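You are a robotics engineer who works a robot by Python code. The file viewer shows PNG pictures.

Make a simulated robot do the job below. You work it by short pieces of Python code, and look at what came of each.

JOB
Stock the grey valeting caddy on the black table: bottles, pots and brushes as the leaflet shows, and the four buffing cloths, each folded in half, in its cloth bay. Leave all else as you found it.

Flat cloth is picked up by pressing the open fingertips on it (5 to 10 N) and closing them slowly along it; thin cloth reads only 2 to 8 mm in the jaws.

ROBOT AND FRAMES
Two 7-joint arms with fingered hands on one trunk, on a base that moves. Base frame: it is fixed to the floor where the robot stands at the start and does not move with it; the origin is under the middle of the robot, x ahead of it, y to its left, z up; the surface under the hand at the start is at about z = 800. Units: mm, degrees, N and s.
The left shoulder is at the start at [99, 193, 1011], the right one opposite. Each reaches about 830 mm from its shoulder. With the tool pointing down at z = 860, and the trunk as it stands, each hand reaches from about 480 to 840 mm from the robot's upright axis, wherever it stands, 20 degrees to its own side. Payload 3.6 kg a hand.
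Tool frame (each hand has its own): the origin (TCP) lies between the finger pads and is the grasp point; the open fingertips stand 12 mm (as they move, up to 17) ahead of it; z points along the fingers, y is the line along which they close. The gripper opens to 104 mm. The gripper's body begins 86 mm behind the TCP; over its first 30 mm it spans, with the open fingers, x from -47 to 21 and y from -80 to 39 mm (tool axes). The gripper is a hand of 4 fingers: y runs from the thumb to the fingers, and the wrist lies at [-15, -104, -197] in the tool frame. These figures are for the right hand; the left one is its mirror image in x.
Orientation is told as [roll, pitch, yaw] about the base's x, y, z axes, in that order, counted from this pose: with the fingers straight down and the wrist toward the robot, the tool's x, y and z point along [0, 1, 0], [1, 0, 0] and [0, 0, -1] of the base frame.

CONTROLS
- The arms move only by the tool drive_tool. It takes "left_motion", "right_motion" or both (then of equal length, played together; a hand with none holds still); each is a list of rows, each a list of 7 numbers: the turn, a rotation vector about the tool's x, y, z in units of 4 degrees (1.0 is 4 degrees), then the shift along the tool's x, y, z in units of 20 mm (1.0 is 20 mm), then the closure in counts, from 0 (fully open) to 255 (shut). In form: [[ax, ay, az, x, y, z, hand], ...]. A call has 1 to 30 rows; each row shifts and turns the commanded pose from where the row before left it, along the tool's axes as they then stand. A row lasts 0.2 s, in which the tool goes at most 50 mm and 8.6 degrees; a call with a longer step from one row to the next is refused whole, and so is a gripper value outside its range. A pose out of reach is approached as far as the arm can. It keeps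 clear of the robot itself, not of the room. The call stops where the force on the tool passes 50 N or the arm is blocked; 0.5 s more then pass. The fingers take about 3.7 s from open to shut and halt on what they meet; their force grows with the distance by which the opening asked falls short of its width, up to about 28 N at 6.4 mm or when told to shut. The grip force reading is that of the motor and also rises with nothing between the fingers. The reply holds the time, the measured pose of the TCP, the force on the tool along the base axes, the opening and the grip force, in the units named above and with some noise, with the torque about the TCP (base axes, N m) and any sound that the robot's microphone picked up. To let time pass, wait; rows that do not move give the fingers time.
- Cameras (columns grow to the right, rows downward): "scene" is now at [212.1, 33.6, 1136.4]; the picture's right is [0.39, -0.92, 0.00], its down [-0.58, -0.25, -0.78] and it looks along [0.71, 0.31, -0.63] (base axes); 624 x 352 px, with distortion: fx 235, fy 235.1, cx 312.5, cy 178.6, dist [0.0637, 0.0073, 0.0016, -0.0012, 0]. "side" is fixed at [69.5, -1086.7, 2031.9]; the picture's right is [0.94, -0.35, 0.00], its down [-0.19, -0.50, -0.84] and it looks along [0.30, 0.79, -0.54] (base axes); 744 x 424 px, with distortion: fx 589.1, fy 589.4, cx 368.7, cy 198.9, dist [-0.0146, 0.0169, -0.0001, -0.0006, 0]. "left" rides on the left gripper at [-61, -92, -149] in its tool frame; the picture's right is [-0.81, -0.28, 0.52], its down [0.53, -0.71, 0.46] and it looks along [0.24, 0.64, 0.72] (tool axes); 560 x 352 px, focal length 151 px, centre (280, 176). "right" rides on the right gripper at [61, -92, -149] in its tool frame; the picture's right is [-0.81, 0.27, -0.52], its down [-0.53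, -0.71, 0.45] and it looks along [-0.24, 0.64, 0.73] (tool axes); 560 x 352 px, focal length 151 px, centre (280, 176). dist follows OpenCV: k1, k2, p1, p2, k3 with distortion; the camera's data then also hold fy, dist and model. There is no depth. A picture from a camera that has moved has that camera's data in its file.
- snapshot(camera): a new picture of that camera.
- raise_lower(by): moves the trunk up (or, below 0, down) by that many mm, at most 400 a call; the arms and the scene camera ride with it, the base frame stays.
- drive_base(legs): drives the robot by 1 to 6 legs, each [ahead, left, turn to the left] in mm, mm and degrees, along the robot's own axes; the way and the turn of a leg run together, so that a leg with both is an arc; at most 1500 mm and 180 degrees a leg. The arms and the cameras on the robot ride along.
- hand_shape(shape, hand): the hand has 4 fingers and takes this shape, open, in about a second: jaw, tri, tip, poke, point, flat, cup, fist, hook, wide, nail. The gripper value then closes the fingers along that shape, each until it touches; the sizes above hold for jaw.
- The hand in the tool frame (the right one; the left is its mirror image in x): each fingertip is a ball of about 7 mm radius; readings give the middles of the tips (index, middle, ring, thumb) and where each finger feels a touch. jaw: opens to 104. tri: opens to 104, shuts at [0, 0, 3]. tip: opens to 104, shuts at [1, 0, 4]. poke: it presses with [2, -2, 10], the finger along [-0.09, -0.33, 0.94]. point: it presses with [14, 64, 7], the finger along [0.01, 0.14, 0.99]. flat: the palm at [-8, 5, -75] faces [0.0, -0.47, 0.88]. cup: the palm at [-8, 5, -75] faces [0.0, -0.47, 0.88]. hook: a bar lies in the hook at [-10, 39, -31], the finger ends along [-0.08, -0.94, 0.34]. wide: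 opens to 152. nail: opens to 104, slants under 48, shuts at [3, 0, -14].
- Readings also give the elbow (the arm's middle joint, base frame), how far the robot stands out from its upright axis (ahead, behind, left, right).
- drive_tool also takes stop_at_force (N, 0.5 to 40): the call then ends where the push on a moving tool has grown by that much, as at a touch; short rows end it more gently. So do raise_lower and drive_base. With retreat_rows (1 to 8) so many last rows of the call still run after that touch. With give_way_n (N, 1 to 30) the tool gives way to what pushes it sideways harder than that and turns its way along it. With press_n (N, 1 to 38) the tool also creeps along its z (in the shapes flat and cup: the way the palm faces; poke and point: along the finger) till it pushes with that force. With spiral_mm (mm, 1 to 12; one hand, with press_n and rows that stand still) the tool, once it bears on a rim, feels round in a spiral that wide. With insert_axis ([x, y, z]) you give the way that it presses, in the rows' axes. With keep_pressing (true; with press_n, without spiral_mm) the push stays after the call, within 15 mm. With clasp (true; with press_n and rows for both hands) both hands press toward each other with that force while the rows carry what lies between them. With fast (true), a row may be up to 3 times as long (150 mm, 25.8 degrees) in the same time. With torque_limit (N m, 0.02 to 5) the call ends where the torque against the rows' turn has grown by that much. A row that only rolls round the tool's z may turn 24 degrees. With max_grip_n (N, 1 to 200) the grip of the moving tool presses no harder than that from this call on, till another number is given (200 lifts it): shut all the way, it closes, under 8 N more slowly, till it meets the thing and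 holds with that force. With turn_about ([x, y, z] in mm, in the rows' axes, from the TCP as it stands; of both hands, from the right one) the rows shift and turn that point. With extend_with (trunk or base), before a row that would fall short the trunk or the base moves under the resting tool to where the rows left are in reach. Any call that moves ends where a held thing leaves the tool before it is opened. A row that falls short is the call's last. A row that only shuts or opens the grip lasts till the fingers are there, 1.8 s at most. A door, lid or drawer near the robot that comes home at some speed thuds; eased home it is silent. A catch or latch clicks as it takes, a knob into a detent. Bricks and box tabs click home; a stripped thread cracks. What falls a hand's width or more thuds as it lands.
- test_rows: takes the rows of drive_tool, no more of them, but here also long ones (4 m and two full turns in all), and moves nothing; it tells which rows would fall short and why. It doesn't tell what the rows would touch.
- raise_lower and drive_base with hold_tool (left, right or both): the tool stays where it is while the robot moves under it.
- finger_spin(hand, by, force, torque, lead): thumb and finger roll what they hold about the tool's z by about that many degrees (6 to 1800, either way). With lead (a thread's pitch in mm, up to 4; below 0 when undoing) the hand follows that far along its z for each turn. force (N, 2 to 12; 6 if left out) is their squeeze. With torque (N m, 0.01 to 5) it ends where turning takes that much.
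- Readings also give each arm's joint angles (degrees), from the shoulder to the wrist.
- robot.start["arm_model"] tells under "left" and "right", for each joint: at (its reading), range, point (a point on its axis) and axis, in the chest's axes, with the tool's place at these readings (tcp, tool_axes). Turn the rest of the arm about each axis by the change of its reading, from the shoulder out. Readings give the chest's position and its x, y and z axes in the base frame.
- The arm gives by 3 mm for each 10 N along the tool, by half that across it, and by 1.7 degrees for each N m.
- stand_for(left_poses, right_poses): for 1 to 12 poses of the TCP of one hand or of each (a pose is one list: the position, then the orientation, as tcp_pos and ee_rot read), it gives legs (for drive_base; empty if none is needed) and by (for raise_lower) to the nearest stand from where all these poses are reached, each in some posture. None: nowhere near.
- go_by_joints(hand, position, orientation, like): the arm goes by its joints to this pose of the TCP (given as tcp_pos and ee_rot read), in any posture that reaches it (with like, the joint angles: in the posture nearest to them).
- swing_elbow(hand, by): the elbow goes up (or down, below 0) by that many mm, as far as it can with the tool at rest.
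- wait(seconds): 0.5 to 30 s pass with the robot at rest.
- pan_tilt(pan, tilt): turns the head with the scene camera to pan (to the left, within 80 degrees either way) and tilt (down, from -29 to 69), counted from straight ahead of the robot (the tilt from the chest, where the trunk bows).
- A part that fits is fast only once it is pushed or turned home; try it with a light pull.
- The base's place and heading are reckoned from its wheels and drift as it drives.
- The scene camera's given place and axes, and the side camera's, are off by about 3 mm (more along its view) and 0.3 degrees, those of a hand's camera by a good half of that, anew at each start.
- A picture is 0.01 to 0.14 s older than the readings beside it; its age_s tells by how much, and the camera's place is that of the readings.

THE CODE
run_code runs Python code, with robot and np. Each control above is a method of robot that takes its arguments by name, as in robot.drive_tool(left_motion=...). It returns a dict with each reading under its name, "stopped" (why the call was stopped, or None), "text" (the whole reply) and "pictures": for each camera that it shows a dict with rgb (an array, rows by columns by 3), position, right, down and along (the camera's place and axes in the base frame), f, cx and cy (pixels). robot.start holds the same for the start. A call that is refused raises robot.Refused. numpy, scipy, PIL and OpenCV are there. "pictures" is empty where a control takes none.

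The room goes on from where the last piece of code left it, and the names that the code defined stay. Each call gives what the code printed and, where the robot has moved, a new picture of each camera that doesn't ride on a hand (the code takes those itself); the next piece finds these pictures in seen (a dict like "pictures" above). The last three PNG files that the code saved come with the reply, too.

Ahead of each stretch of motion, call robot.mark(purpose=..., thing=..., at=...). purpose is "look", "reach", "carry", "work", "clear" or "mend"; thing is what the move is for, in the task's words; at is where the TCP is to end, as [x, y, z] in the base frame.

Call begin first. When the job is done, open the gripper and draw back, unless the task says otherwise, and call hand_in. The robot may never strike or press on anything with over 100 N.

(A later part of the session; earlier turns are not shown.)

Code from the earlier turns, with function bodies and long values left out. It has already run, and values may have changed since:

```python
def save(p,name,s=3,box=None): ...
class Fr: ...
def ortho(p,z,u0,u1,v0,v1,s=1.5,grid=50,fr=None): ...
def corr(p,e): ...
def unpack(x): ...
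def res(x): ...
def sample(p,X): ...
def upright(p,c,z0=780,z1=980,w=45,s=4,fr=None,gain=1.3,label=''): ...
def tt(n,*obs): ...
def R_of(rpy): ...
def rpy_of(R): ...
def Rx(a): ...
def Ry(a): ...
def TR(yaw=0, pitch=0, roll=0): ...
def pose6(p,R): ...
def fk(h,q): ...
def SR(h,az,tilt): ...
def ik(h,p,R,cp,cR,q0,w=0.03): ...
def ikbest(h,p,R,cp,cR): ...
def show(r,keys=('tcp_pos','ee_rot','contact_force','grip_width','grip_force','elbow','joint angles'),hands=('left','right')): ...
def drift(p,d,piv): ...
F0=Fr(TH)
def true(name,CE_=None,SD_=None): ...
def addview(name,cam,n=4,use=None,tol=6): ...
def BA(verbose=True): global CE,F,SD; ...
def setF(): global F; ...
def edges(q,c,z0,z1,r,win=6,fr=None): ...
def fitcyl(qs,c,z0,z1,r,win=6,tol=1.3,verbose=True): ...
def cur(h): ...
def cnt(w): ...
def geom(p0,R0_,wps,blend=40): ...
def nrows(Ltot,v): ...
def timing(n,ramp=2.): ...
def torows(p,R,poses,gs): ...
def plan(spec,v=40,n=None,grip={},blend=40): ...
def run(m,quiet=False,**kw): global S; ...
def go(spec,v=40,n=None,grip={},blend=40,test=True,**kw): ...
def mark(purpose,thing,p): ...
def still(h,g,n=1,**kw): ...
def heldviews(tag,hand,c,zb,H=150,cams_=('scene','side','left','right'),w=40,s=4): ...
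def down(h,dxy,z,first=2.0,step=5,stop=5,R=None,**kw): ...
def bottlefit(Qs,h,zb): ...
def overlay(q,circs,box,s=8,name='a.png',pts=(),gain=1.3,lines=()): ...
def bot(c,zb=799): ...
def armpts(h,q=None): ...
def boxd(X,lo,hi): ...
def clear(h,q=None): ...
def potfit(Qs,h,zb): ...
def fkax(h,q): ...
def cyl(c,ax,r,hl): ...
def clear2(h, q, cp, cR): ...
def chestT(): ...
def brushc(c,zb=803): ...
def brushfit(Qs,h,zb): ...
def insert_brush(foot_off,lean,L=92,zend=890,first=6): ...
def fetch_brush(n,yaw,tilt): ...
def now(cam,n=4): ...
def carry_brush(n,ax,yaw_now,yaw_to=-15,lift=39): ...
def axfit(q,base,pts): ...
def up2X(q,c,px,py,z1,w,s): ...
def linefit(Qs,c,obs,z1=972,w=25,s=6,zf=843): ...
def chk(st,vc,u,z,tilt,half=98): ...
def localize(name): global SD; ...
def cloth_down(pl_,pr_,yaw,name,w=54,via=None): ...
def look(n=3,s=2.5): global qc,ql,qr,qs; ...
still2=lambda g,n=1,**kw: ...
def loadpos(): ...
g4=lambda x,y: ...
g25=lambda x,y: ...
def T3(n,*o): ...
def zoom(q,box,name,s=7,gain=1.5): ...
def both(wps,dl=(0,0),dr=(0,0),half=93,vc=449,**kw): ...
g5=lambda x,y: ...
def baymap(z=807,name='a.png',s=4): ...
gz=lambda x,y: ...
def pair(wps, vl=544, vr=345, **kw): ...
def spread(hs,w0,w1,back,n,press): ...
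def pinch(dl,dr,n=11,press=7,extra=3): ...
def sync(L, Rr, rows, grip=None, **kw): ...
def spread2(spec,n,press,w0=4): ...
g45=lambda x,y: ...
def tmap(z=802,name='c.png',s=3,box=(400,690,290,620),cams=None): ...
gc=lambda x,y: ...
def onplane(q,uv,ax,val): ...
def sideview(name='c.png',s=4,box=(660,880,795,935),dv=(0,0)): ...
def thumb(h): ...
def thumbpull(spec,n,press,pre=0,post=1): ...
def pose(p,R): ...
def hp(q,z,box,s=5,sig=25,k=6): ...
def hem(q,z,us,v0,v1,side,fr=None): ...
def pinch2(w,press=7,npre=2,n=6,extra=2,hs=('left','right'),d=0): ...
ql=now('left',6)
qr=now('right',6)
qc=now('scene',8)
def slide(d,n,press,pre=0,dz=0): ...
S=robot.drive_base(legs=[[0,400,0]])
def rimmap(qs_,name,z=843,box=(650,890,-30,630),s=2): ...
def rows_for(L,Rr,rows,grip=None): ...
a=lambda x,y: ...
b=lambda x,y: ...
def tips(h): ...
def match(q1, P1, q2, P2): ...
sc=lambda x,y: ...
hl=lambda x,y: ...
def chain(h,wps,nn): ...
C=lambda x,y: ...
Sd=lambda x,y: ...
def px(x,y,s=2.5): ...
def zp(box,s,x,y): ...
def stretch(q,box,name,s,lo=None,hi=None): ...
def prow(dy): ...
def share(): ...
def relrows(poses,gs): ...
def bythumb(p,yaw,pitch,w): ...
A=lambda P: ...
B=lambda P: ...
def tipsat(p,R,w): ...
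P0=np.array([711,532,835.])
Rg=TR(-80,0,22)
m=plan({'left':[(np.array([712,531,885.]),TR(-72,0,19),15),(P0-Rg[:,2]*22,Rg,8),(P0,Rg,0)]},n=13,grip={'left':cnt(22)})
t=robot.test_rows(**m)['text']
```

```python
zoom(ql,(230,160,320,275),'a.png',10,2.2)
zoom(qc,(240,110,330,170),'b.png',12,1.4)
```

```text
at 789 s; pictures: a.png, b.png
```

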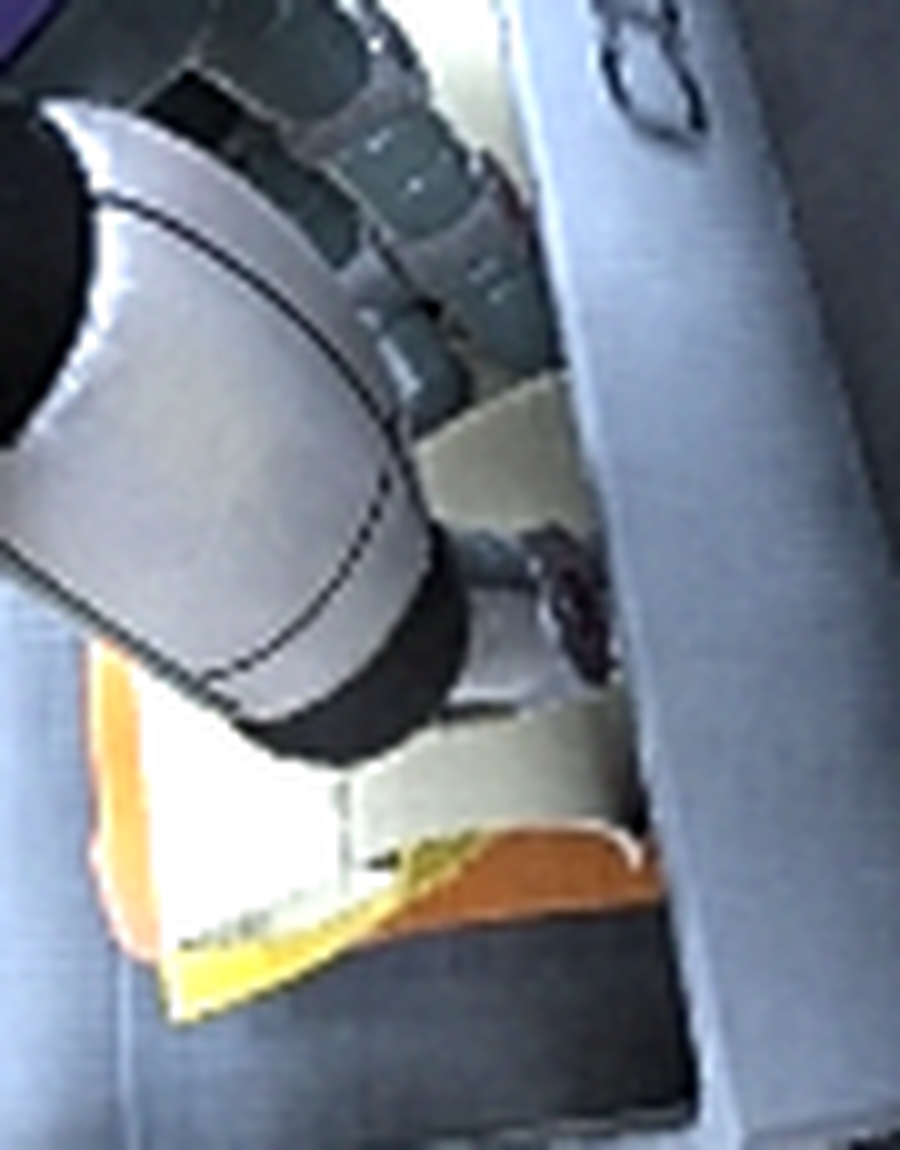

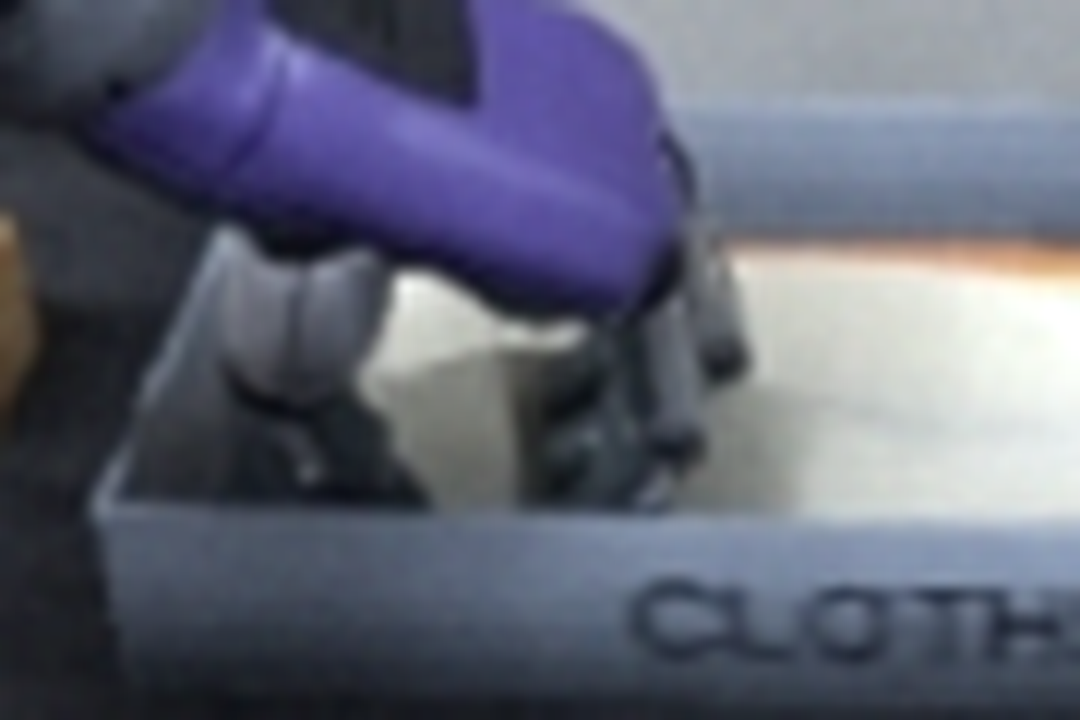

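```python
mark('mend','white buffing cloth',np.array([720,548,848.]))
run({'left_motion':[[0,0,0,0,0,0,255]]*2})
print(S['left_opening'] if 'left_opening' in S else [k for k in S if k.startswith('left')])
m=plan({'left':[(np.array([712,535,847.]),Rg,5),(np.array([719,547,850.]),Rg,0)]},n=5,grip={'left':255})
t=robot.test_rows(**m)['text'];print(t.split('\n')[0])
run(m)
look(2)
zoom(ql,(230,160,330,285),'a.png',9,2.2)
zoom(qc,(240,100,390,170),'c.png',9,1.3)
```

```text
t 790.5 stopped: None
  left T [710.5 531.9 834.3] rpy [ 21.7   0.2 -80.1] F [-0.6 -0.5  0.7] w 0.0 g 28.0 elb [391. 769. 966.] q [115.  27. -65.  67.  85. -63. -53.]
    left_mean force : [-0.48, -0.57, 0.69]
    right_mean force : [-0.27, -0.35, -0.35]
    left joints allow a turn about the tool's z of : [40.0, -180.0]
['left_tcp_pos', 'left_ee_rot', 'left_contact_force', 'left_mean force', 'left_wrist_torque', 'left_grip_width', 'left_grip_force', 'left_shape', 'left_fingertips', 'left_joint angles', 'left_elbow', "left joints allow a turn about the tool's z of"]
every row is in reach
t 791.8 stopped: None
  left T [718.8 547.7 850.5] rpy [ 22.    0.2 -79.9] F [-0.8 -0.5  0.6] w 0.0 g 27.8 elb [391. 771. 979.] q [118.  28. -66.  65.  88. -64. -56.]
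    left joints allow a turn about the tool's z of : [30.0, -180.0]
at 792 s; pictures: scene, side, b.png, a.png, c.png
```

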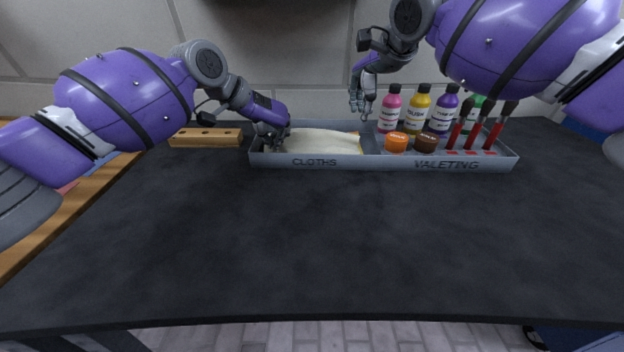

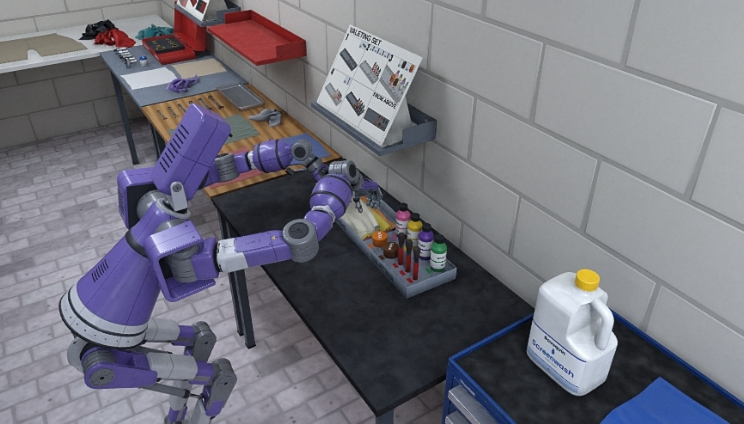

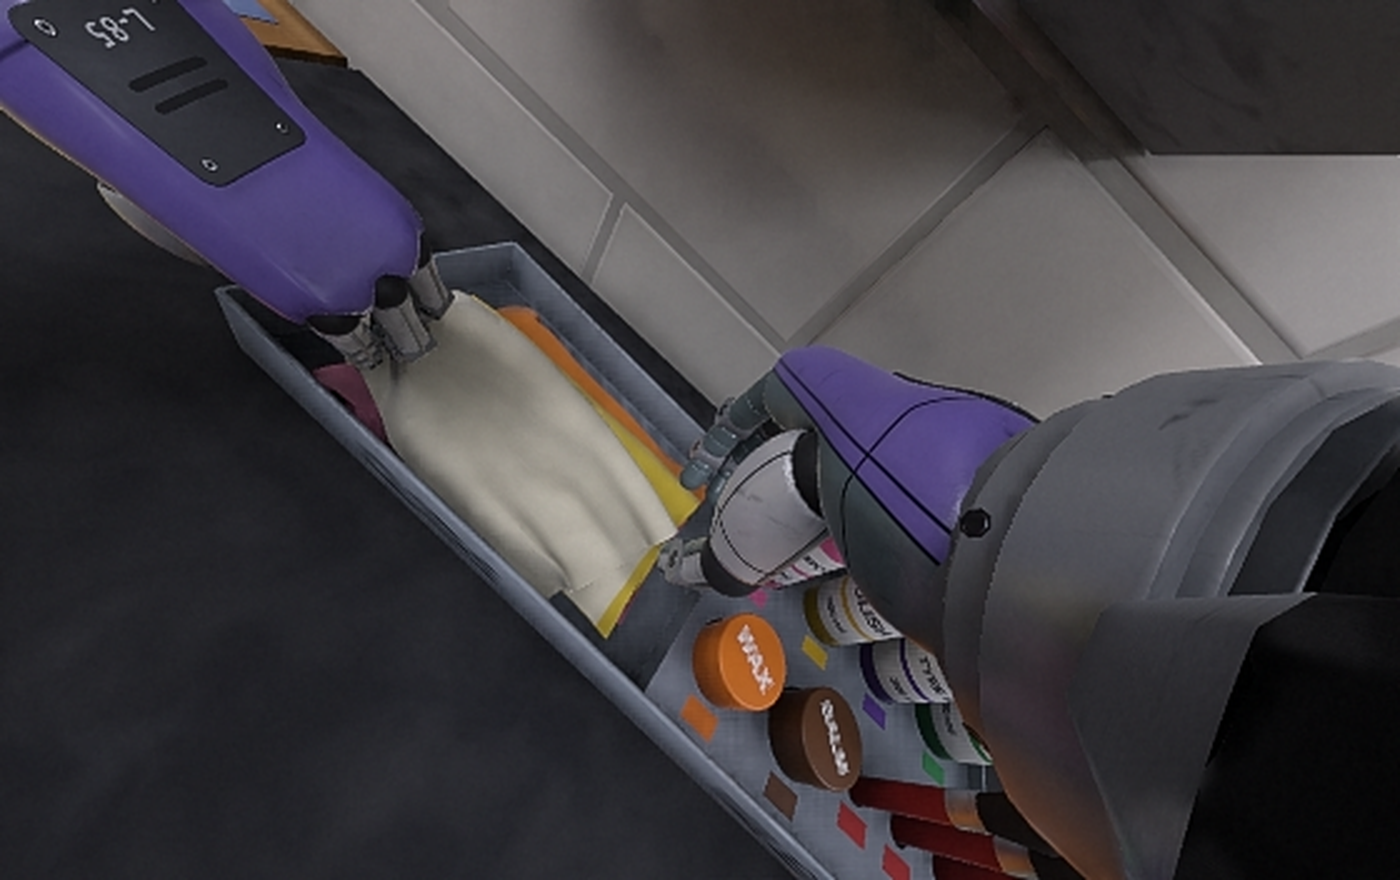

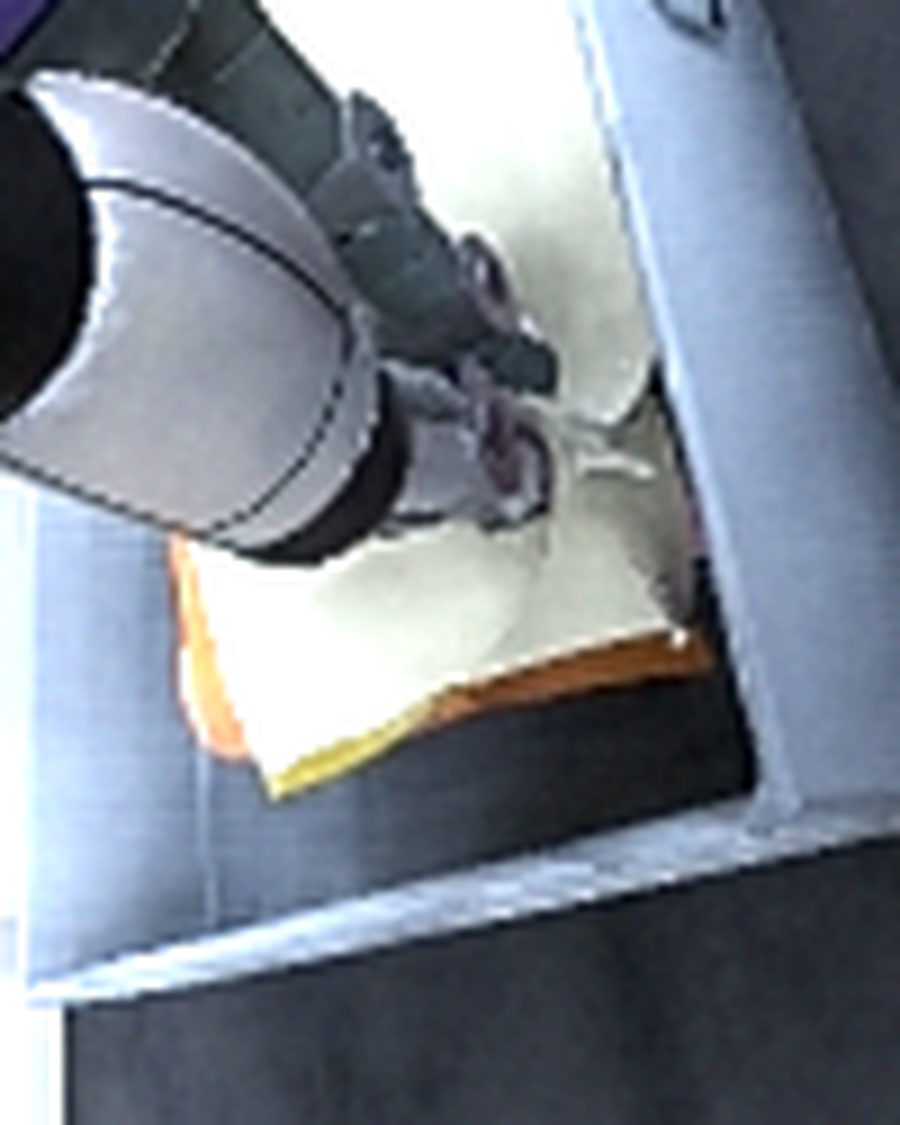

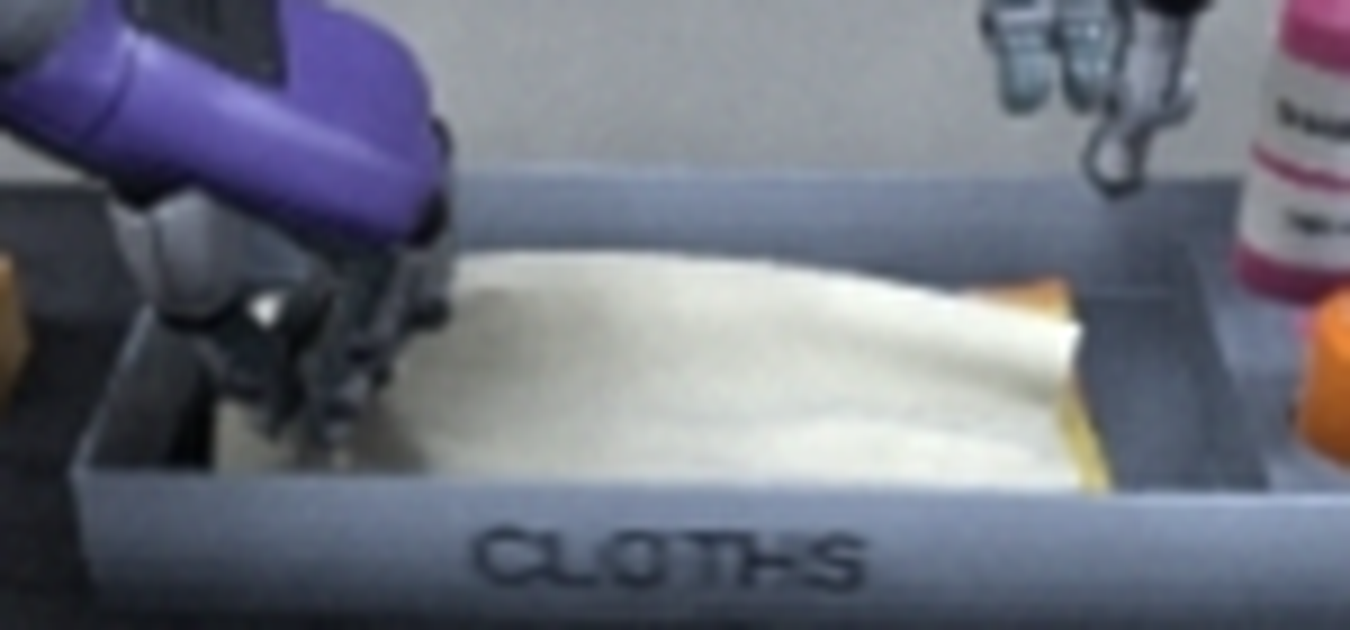

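```python
zoom(qr,(150,140,295,270),'b.png',9,1.5)
A_=ortho(qr,812,660,880,280,620,4,grid=0,fr=F0)
baymap(815,'a.png')
save(ql,'c.png',2.5)
for p in [(548,598),(565,588),(600,634),(678,530),(640,560)]:
    print(p,[onplane(qr,px(*p),2,z).round(0) for z in (810,825)])
```

```text
(548, 598) [array([691., 368., 810.]), array([686., 369., 825.])]
(565, 588) [array([701., 364., 810.]), array([696., 365., 825.])]
(600, 634) [array([695., 328., 810.]), array([690., 331., 825.])]
(678, 530) [array([792., 324., 810.]), array([782., 328., 825.])]
(640, 560) [array([750., 335., 810.]), array([742., 338., 825.])]
at 792 s; pictures: b.png, a.png, c.png
```

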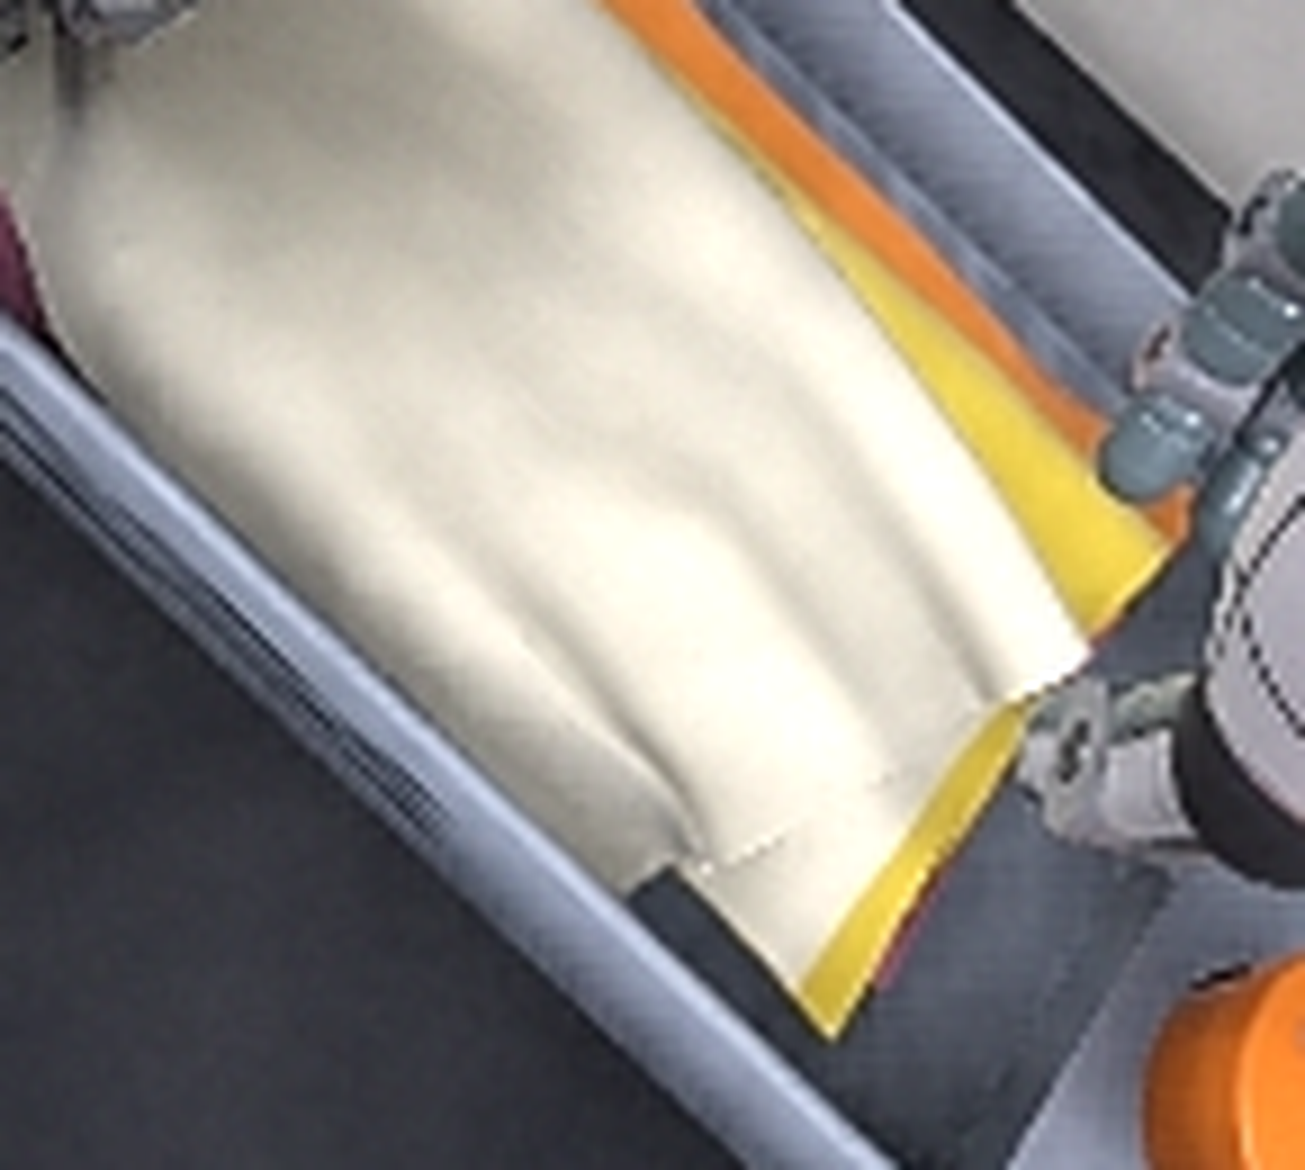

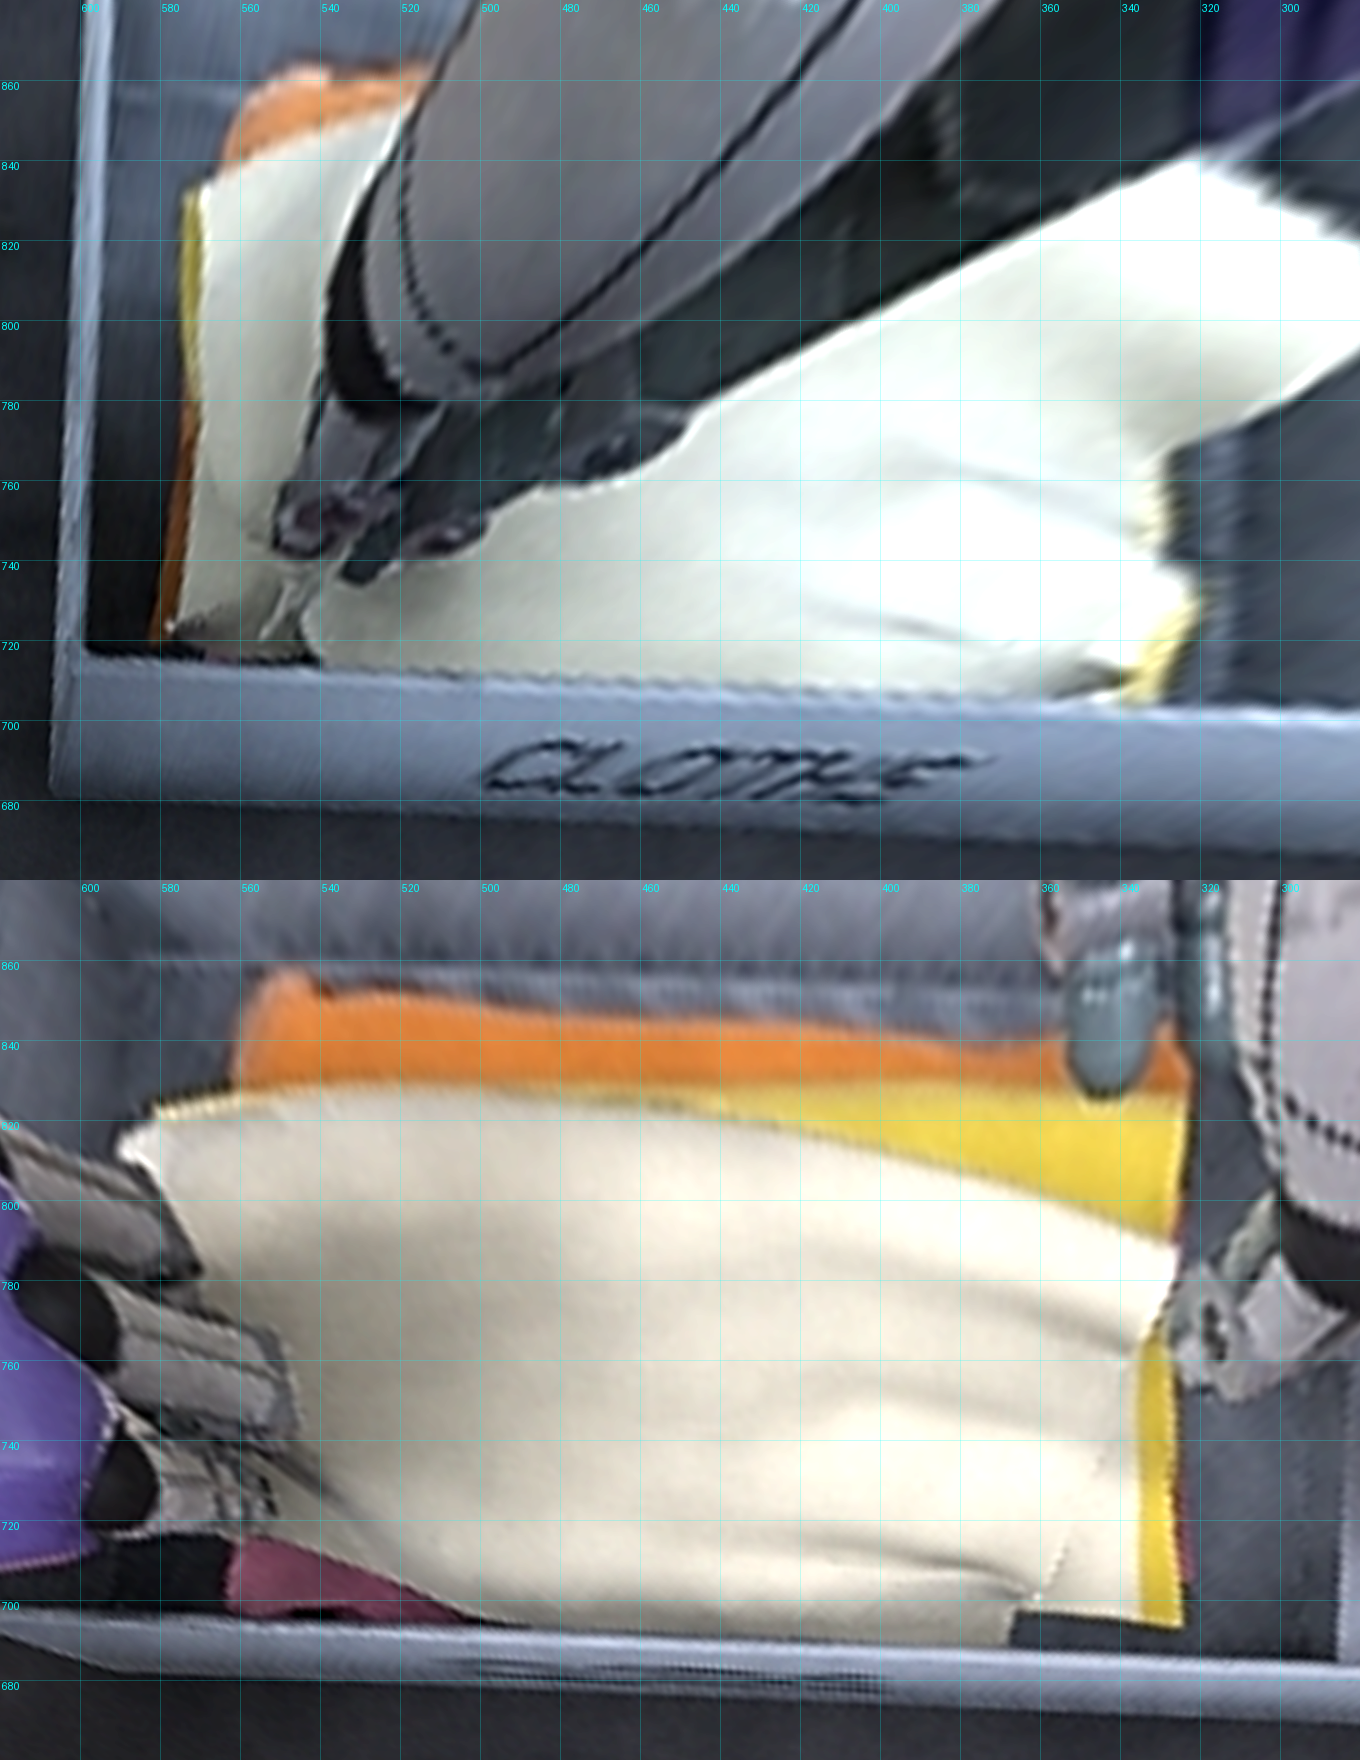

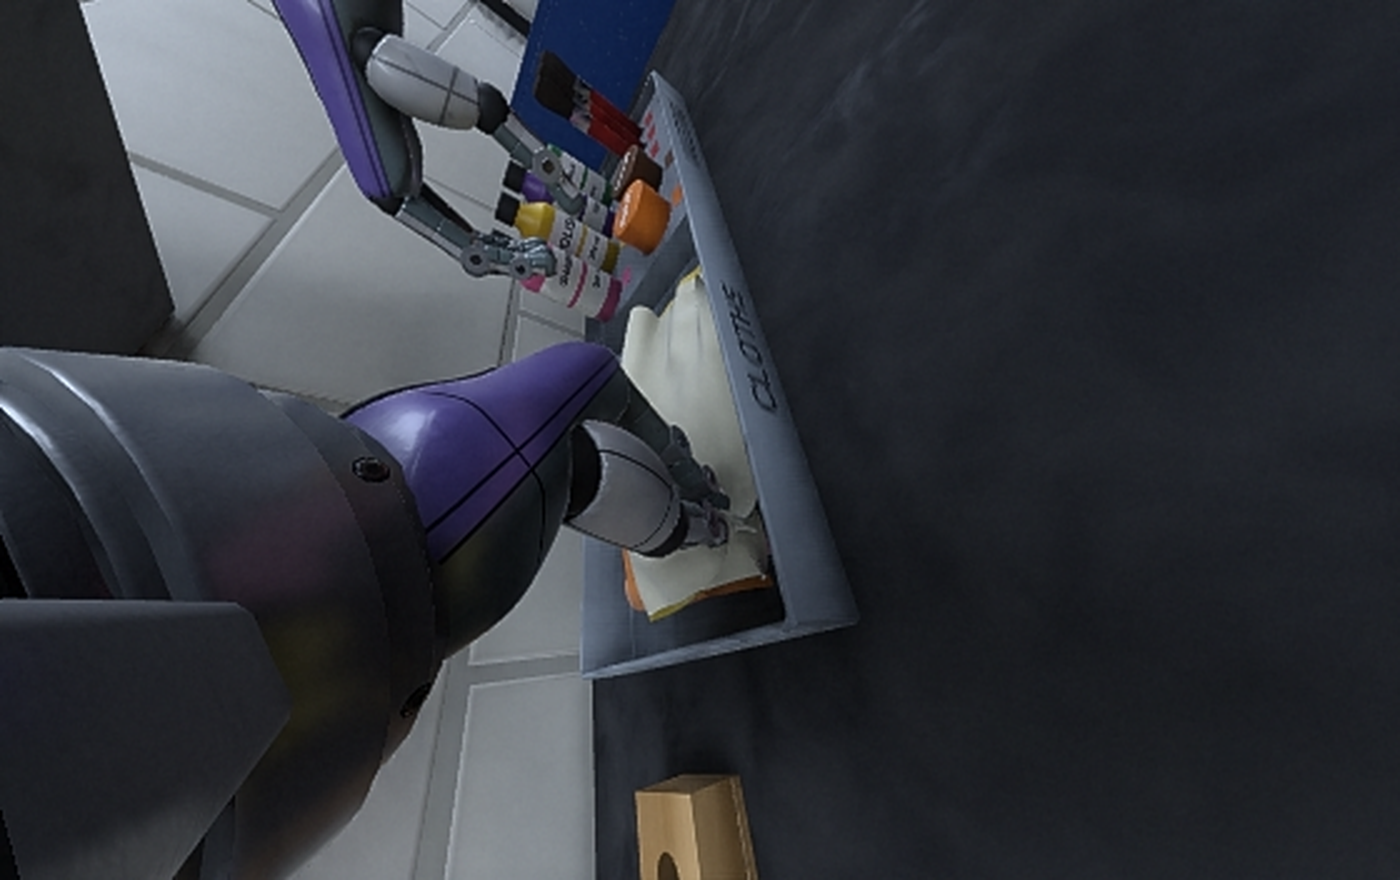

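```python
for P,R in [((785,355,905),TR(-10,0)),((778,352,900),TR(-15,2)),((768,350,900),TR(-25,0))]:
    m=plan({'right':[(np.array(P,float),R,0)]},n=6,grip={'right':cnt(34)})
    t=robot.test_rows(**m)['text'].split('\n')[0];print(P,t, (np.array(P)+R@np.array([61,-92,-149])).round(0))
    if 'every row' in t: break
mark('look','white buffing cloth',np.array(P,float))
run(m)
look(3)
baymap(812,'c.png')
```

```text
(785, 355, 905) every row is in reach [ 705.  431. 1054.]
t 793.7 stopped: None
  right T [784.6 354.3 905.6] rpy [  0.3  -0.1 -10.4] F [-0.1 -0.3 -0.1] w 33.6 g 0.1 elb [ 413.  254. 1053.] q [ 133.    7.  -82.   34. -117.   71. -141.]
    right joints allow a turn about the tool's z of : [10.0, -20.0]
at 794 s; pictures: scene, side, a.png, b.png, c.png
```

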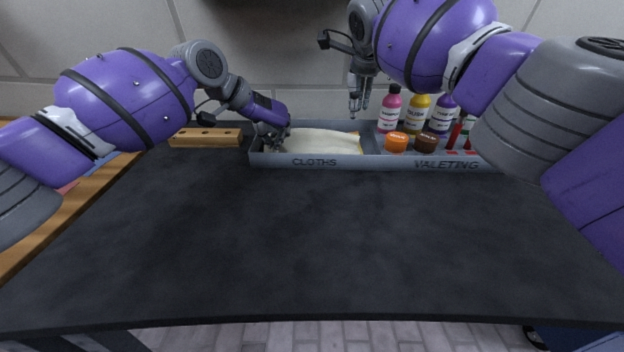

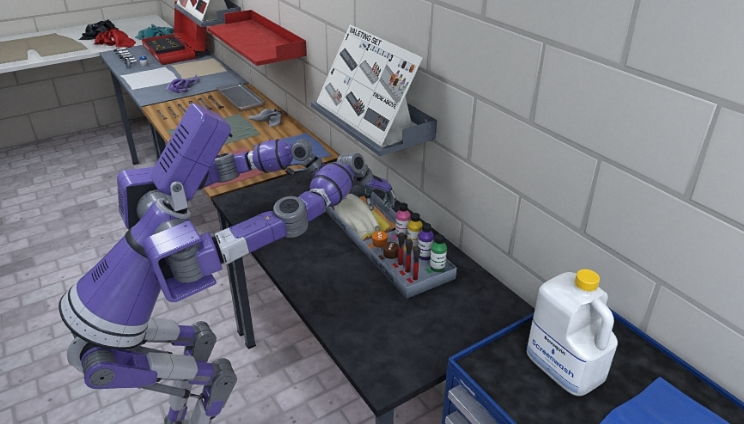

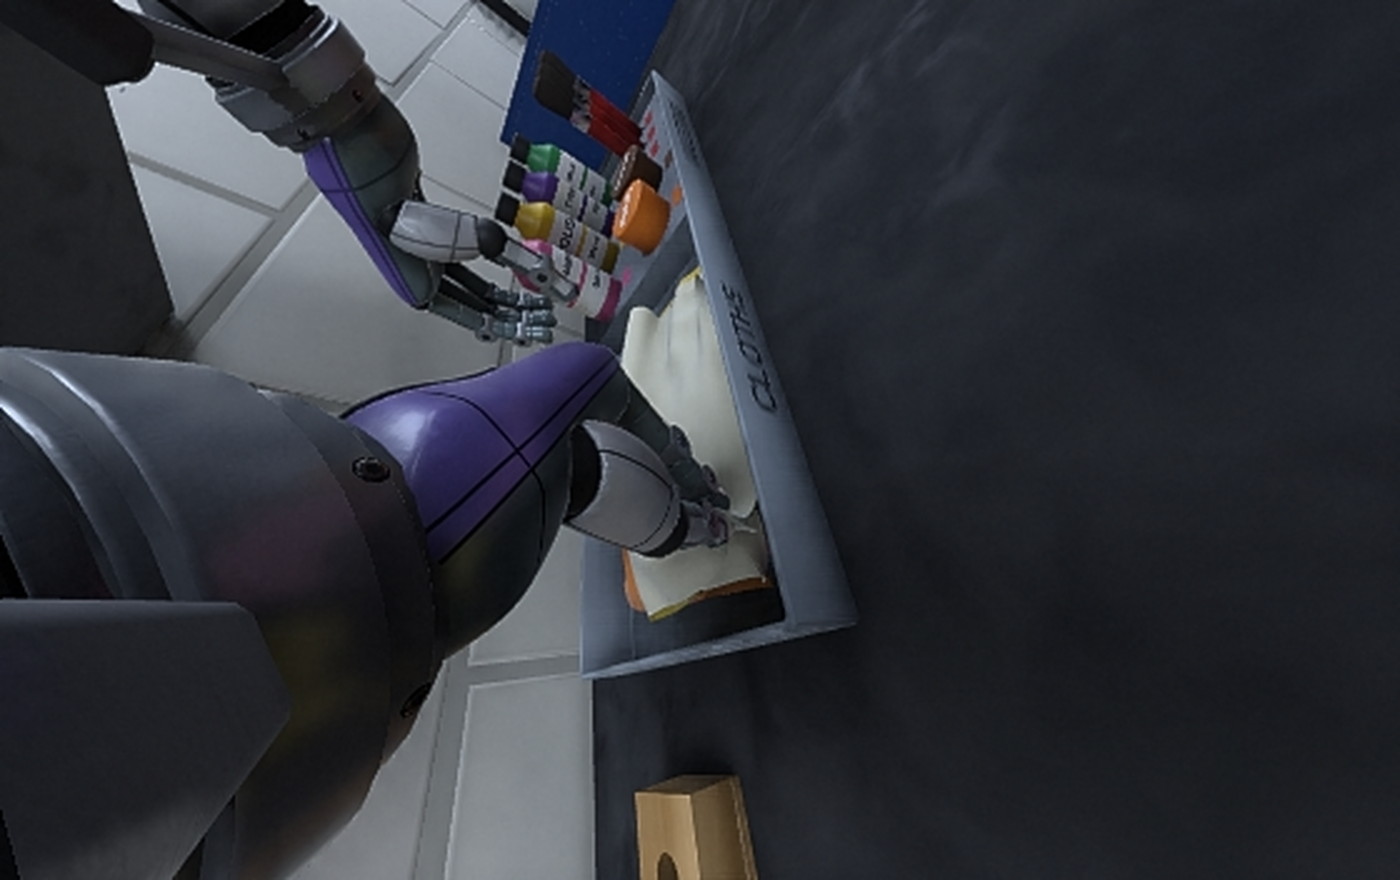

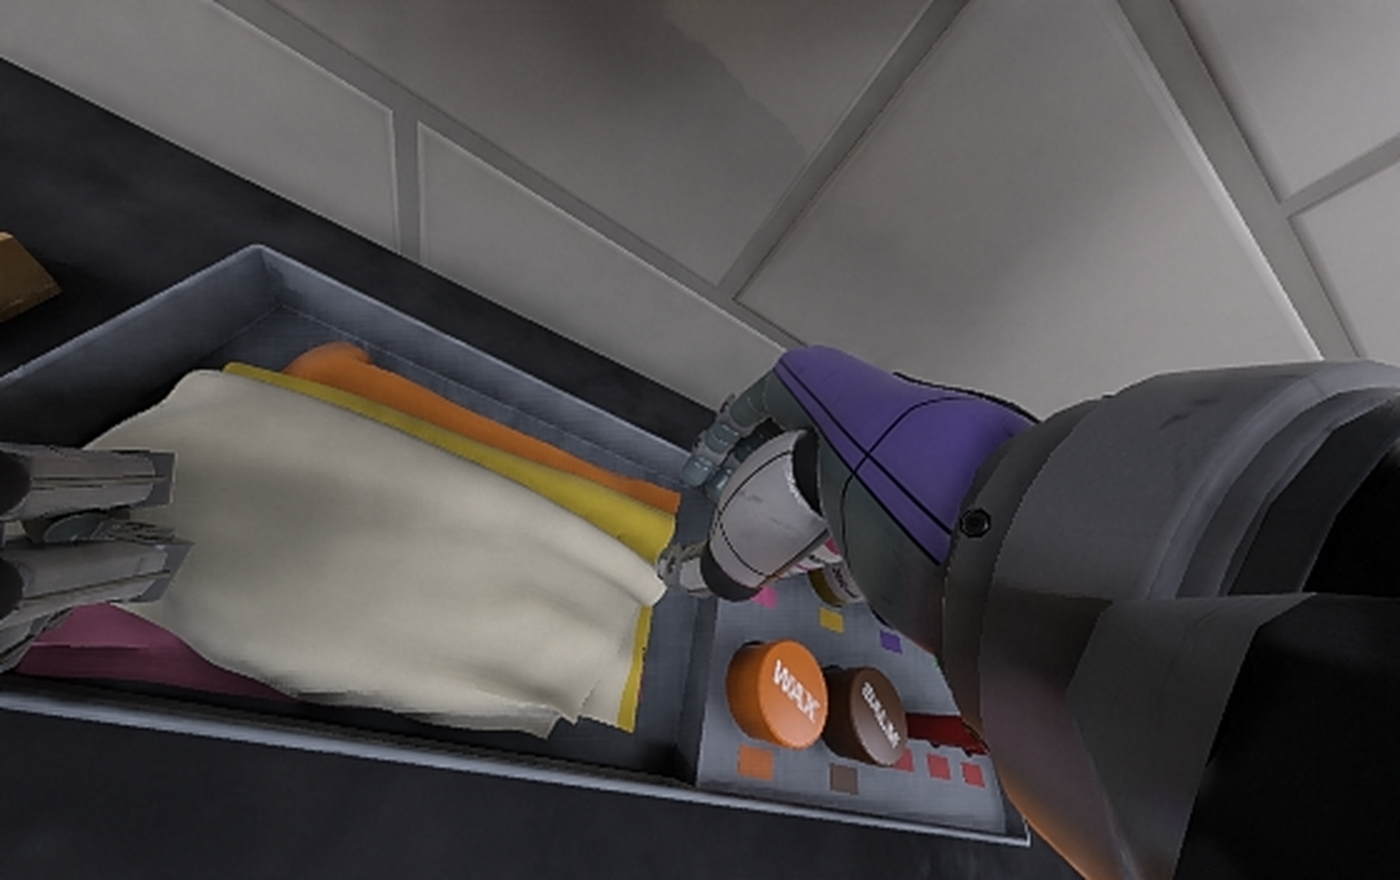

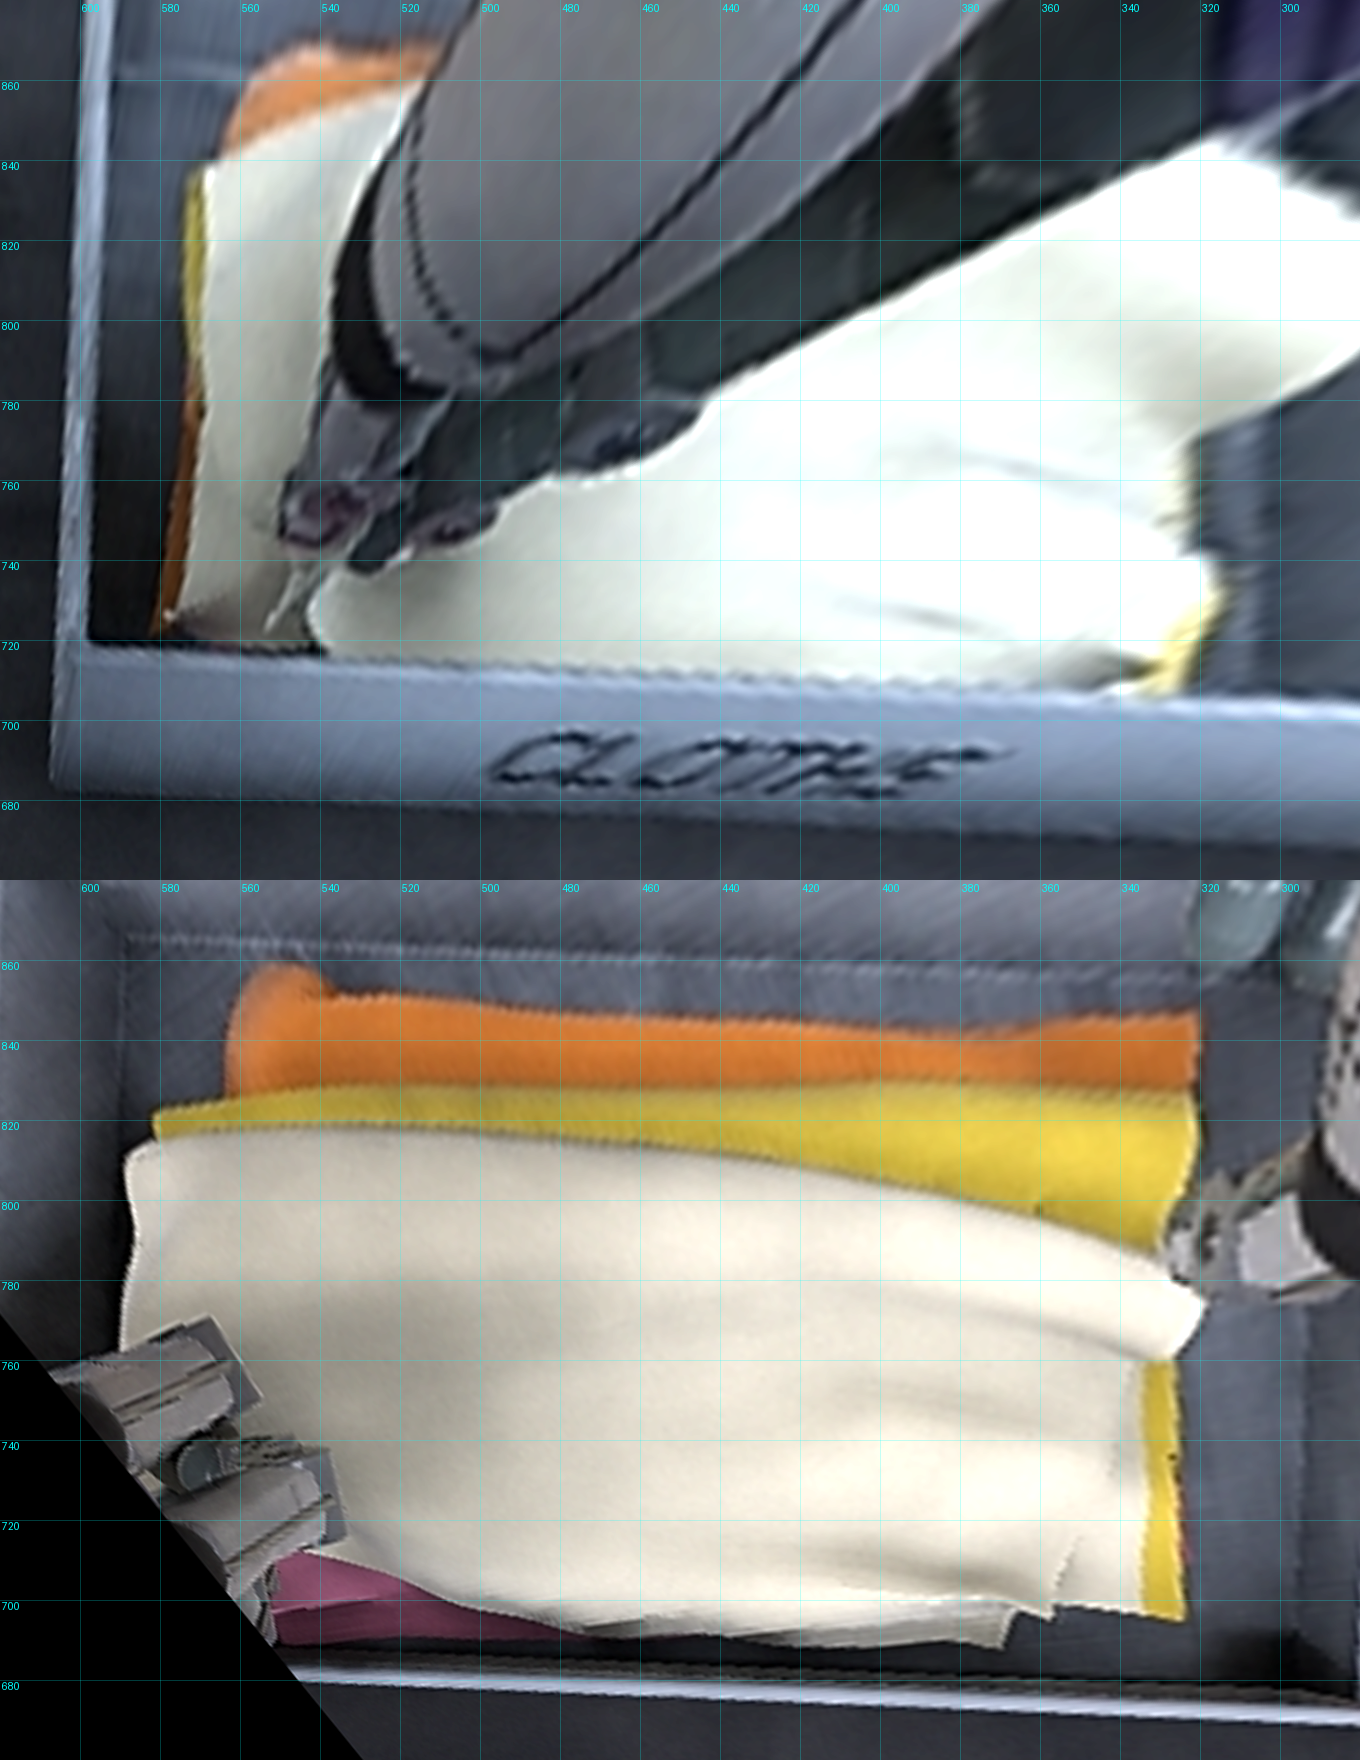

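```python
Rr_=TR(8,3);Pr=np.array([720,388,831.])
mark('mend','white buffing cloth',Pr)
m=plan({'right':[(np.array([728,385,868.]),TR(5,3),15),(Pr,Rr_,0)],
        'left':[(np.array([718,539,843.]),Rg,0)]},n=8,grip={'right':cnt(12),'left':255})
t=robot.test_rows(**m)['text'];print(t.split('\n')[0])
if 'every row is in reach' in t:
    run(m);print(tips('right'))
    look(2)
    zoom(qr,(180,150,320,290),'c.png',8,1.5)
```

```text
every row is in reach
t 795.8 stopped: None
  right T [720.  387.7 830.5] rpy [-0.3  2.8  8. ] F [ 0.  -0.3 -0.4] w 12.5 g 0.0 elb [ 403.  181. 1009.] q [ 125.   21.  -83.   66. -116.   68. -140.]
  left T [717.6 538.9 843.1] rpy [ 22.    0.2 -79.8] F [-0.5  0.   0.7] w 0.0 g 27.5 elb [391. 768. 975.] q [117.  27. -66.  65.  87. -63. -55.]
    left joints allow a turn about the tool's z of : [30.0, -120.0]
    right joints allow a turn about the tool's z of : [60.0, -20.0]
[[732.2 395.4 826. ]
 [734.5 378.  827.2]
 [737.6 362.5 829.6]
 [706.9 385.7 828. ]]
at 796 s; pictures: scene, side, a.png, b.png, c.png
```

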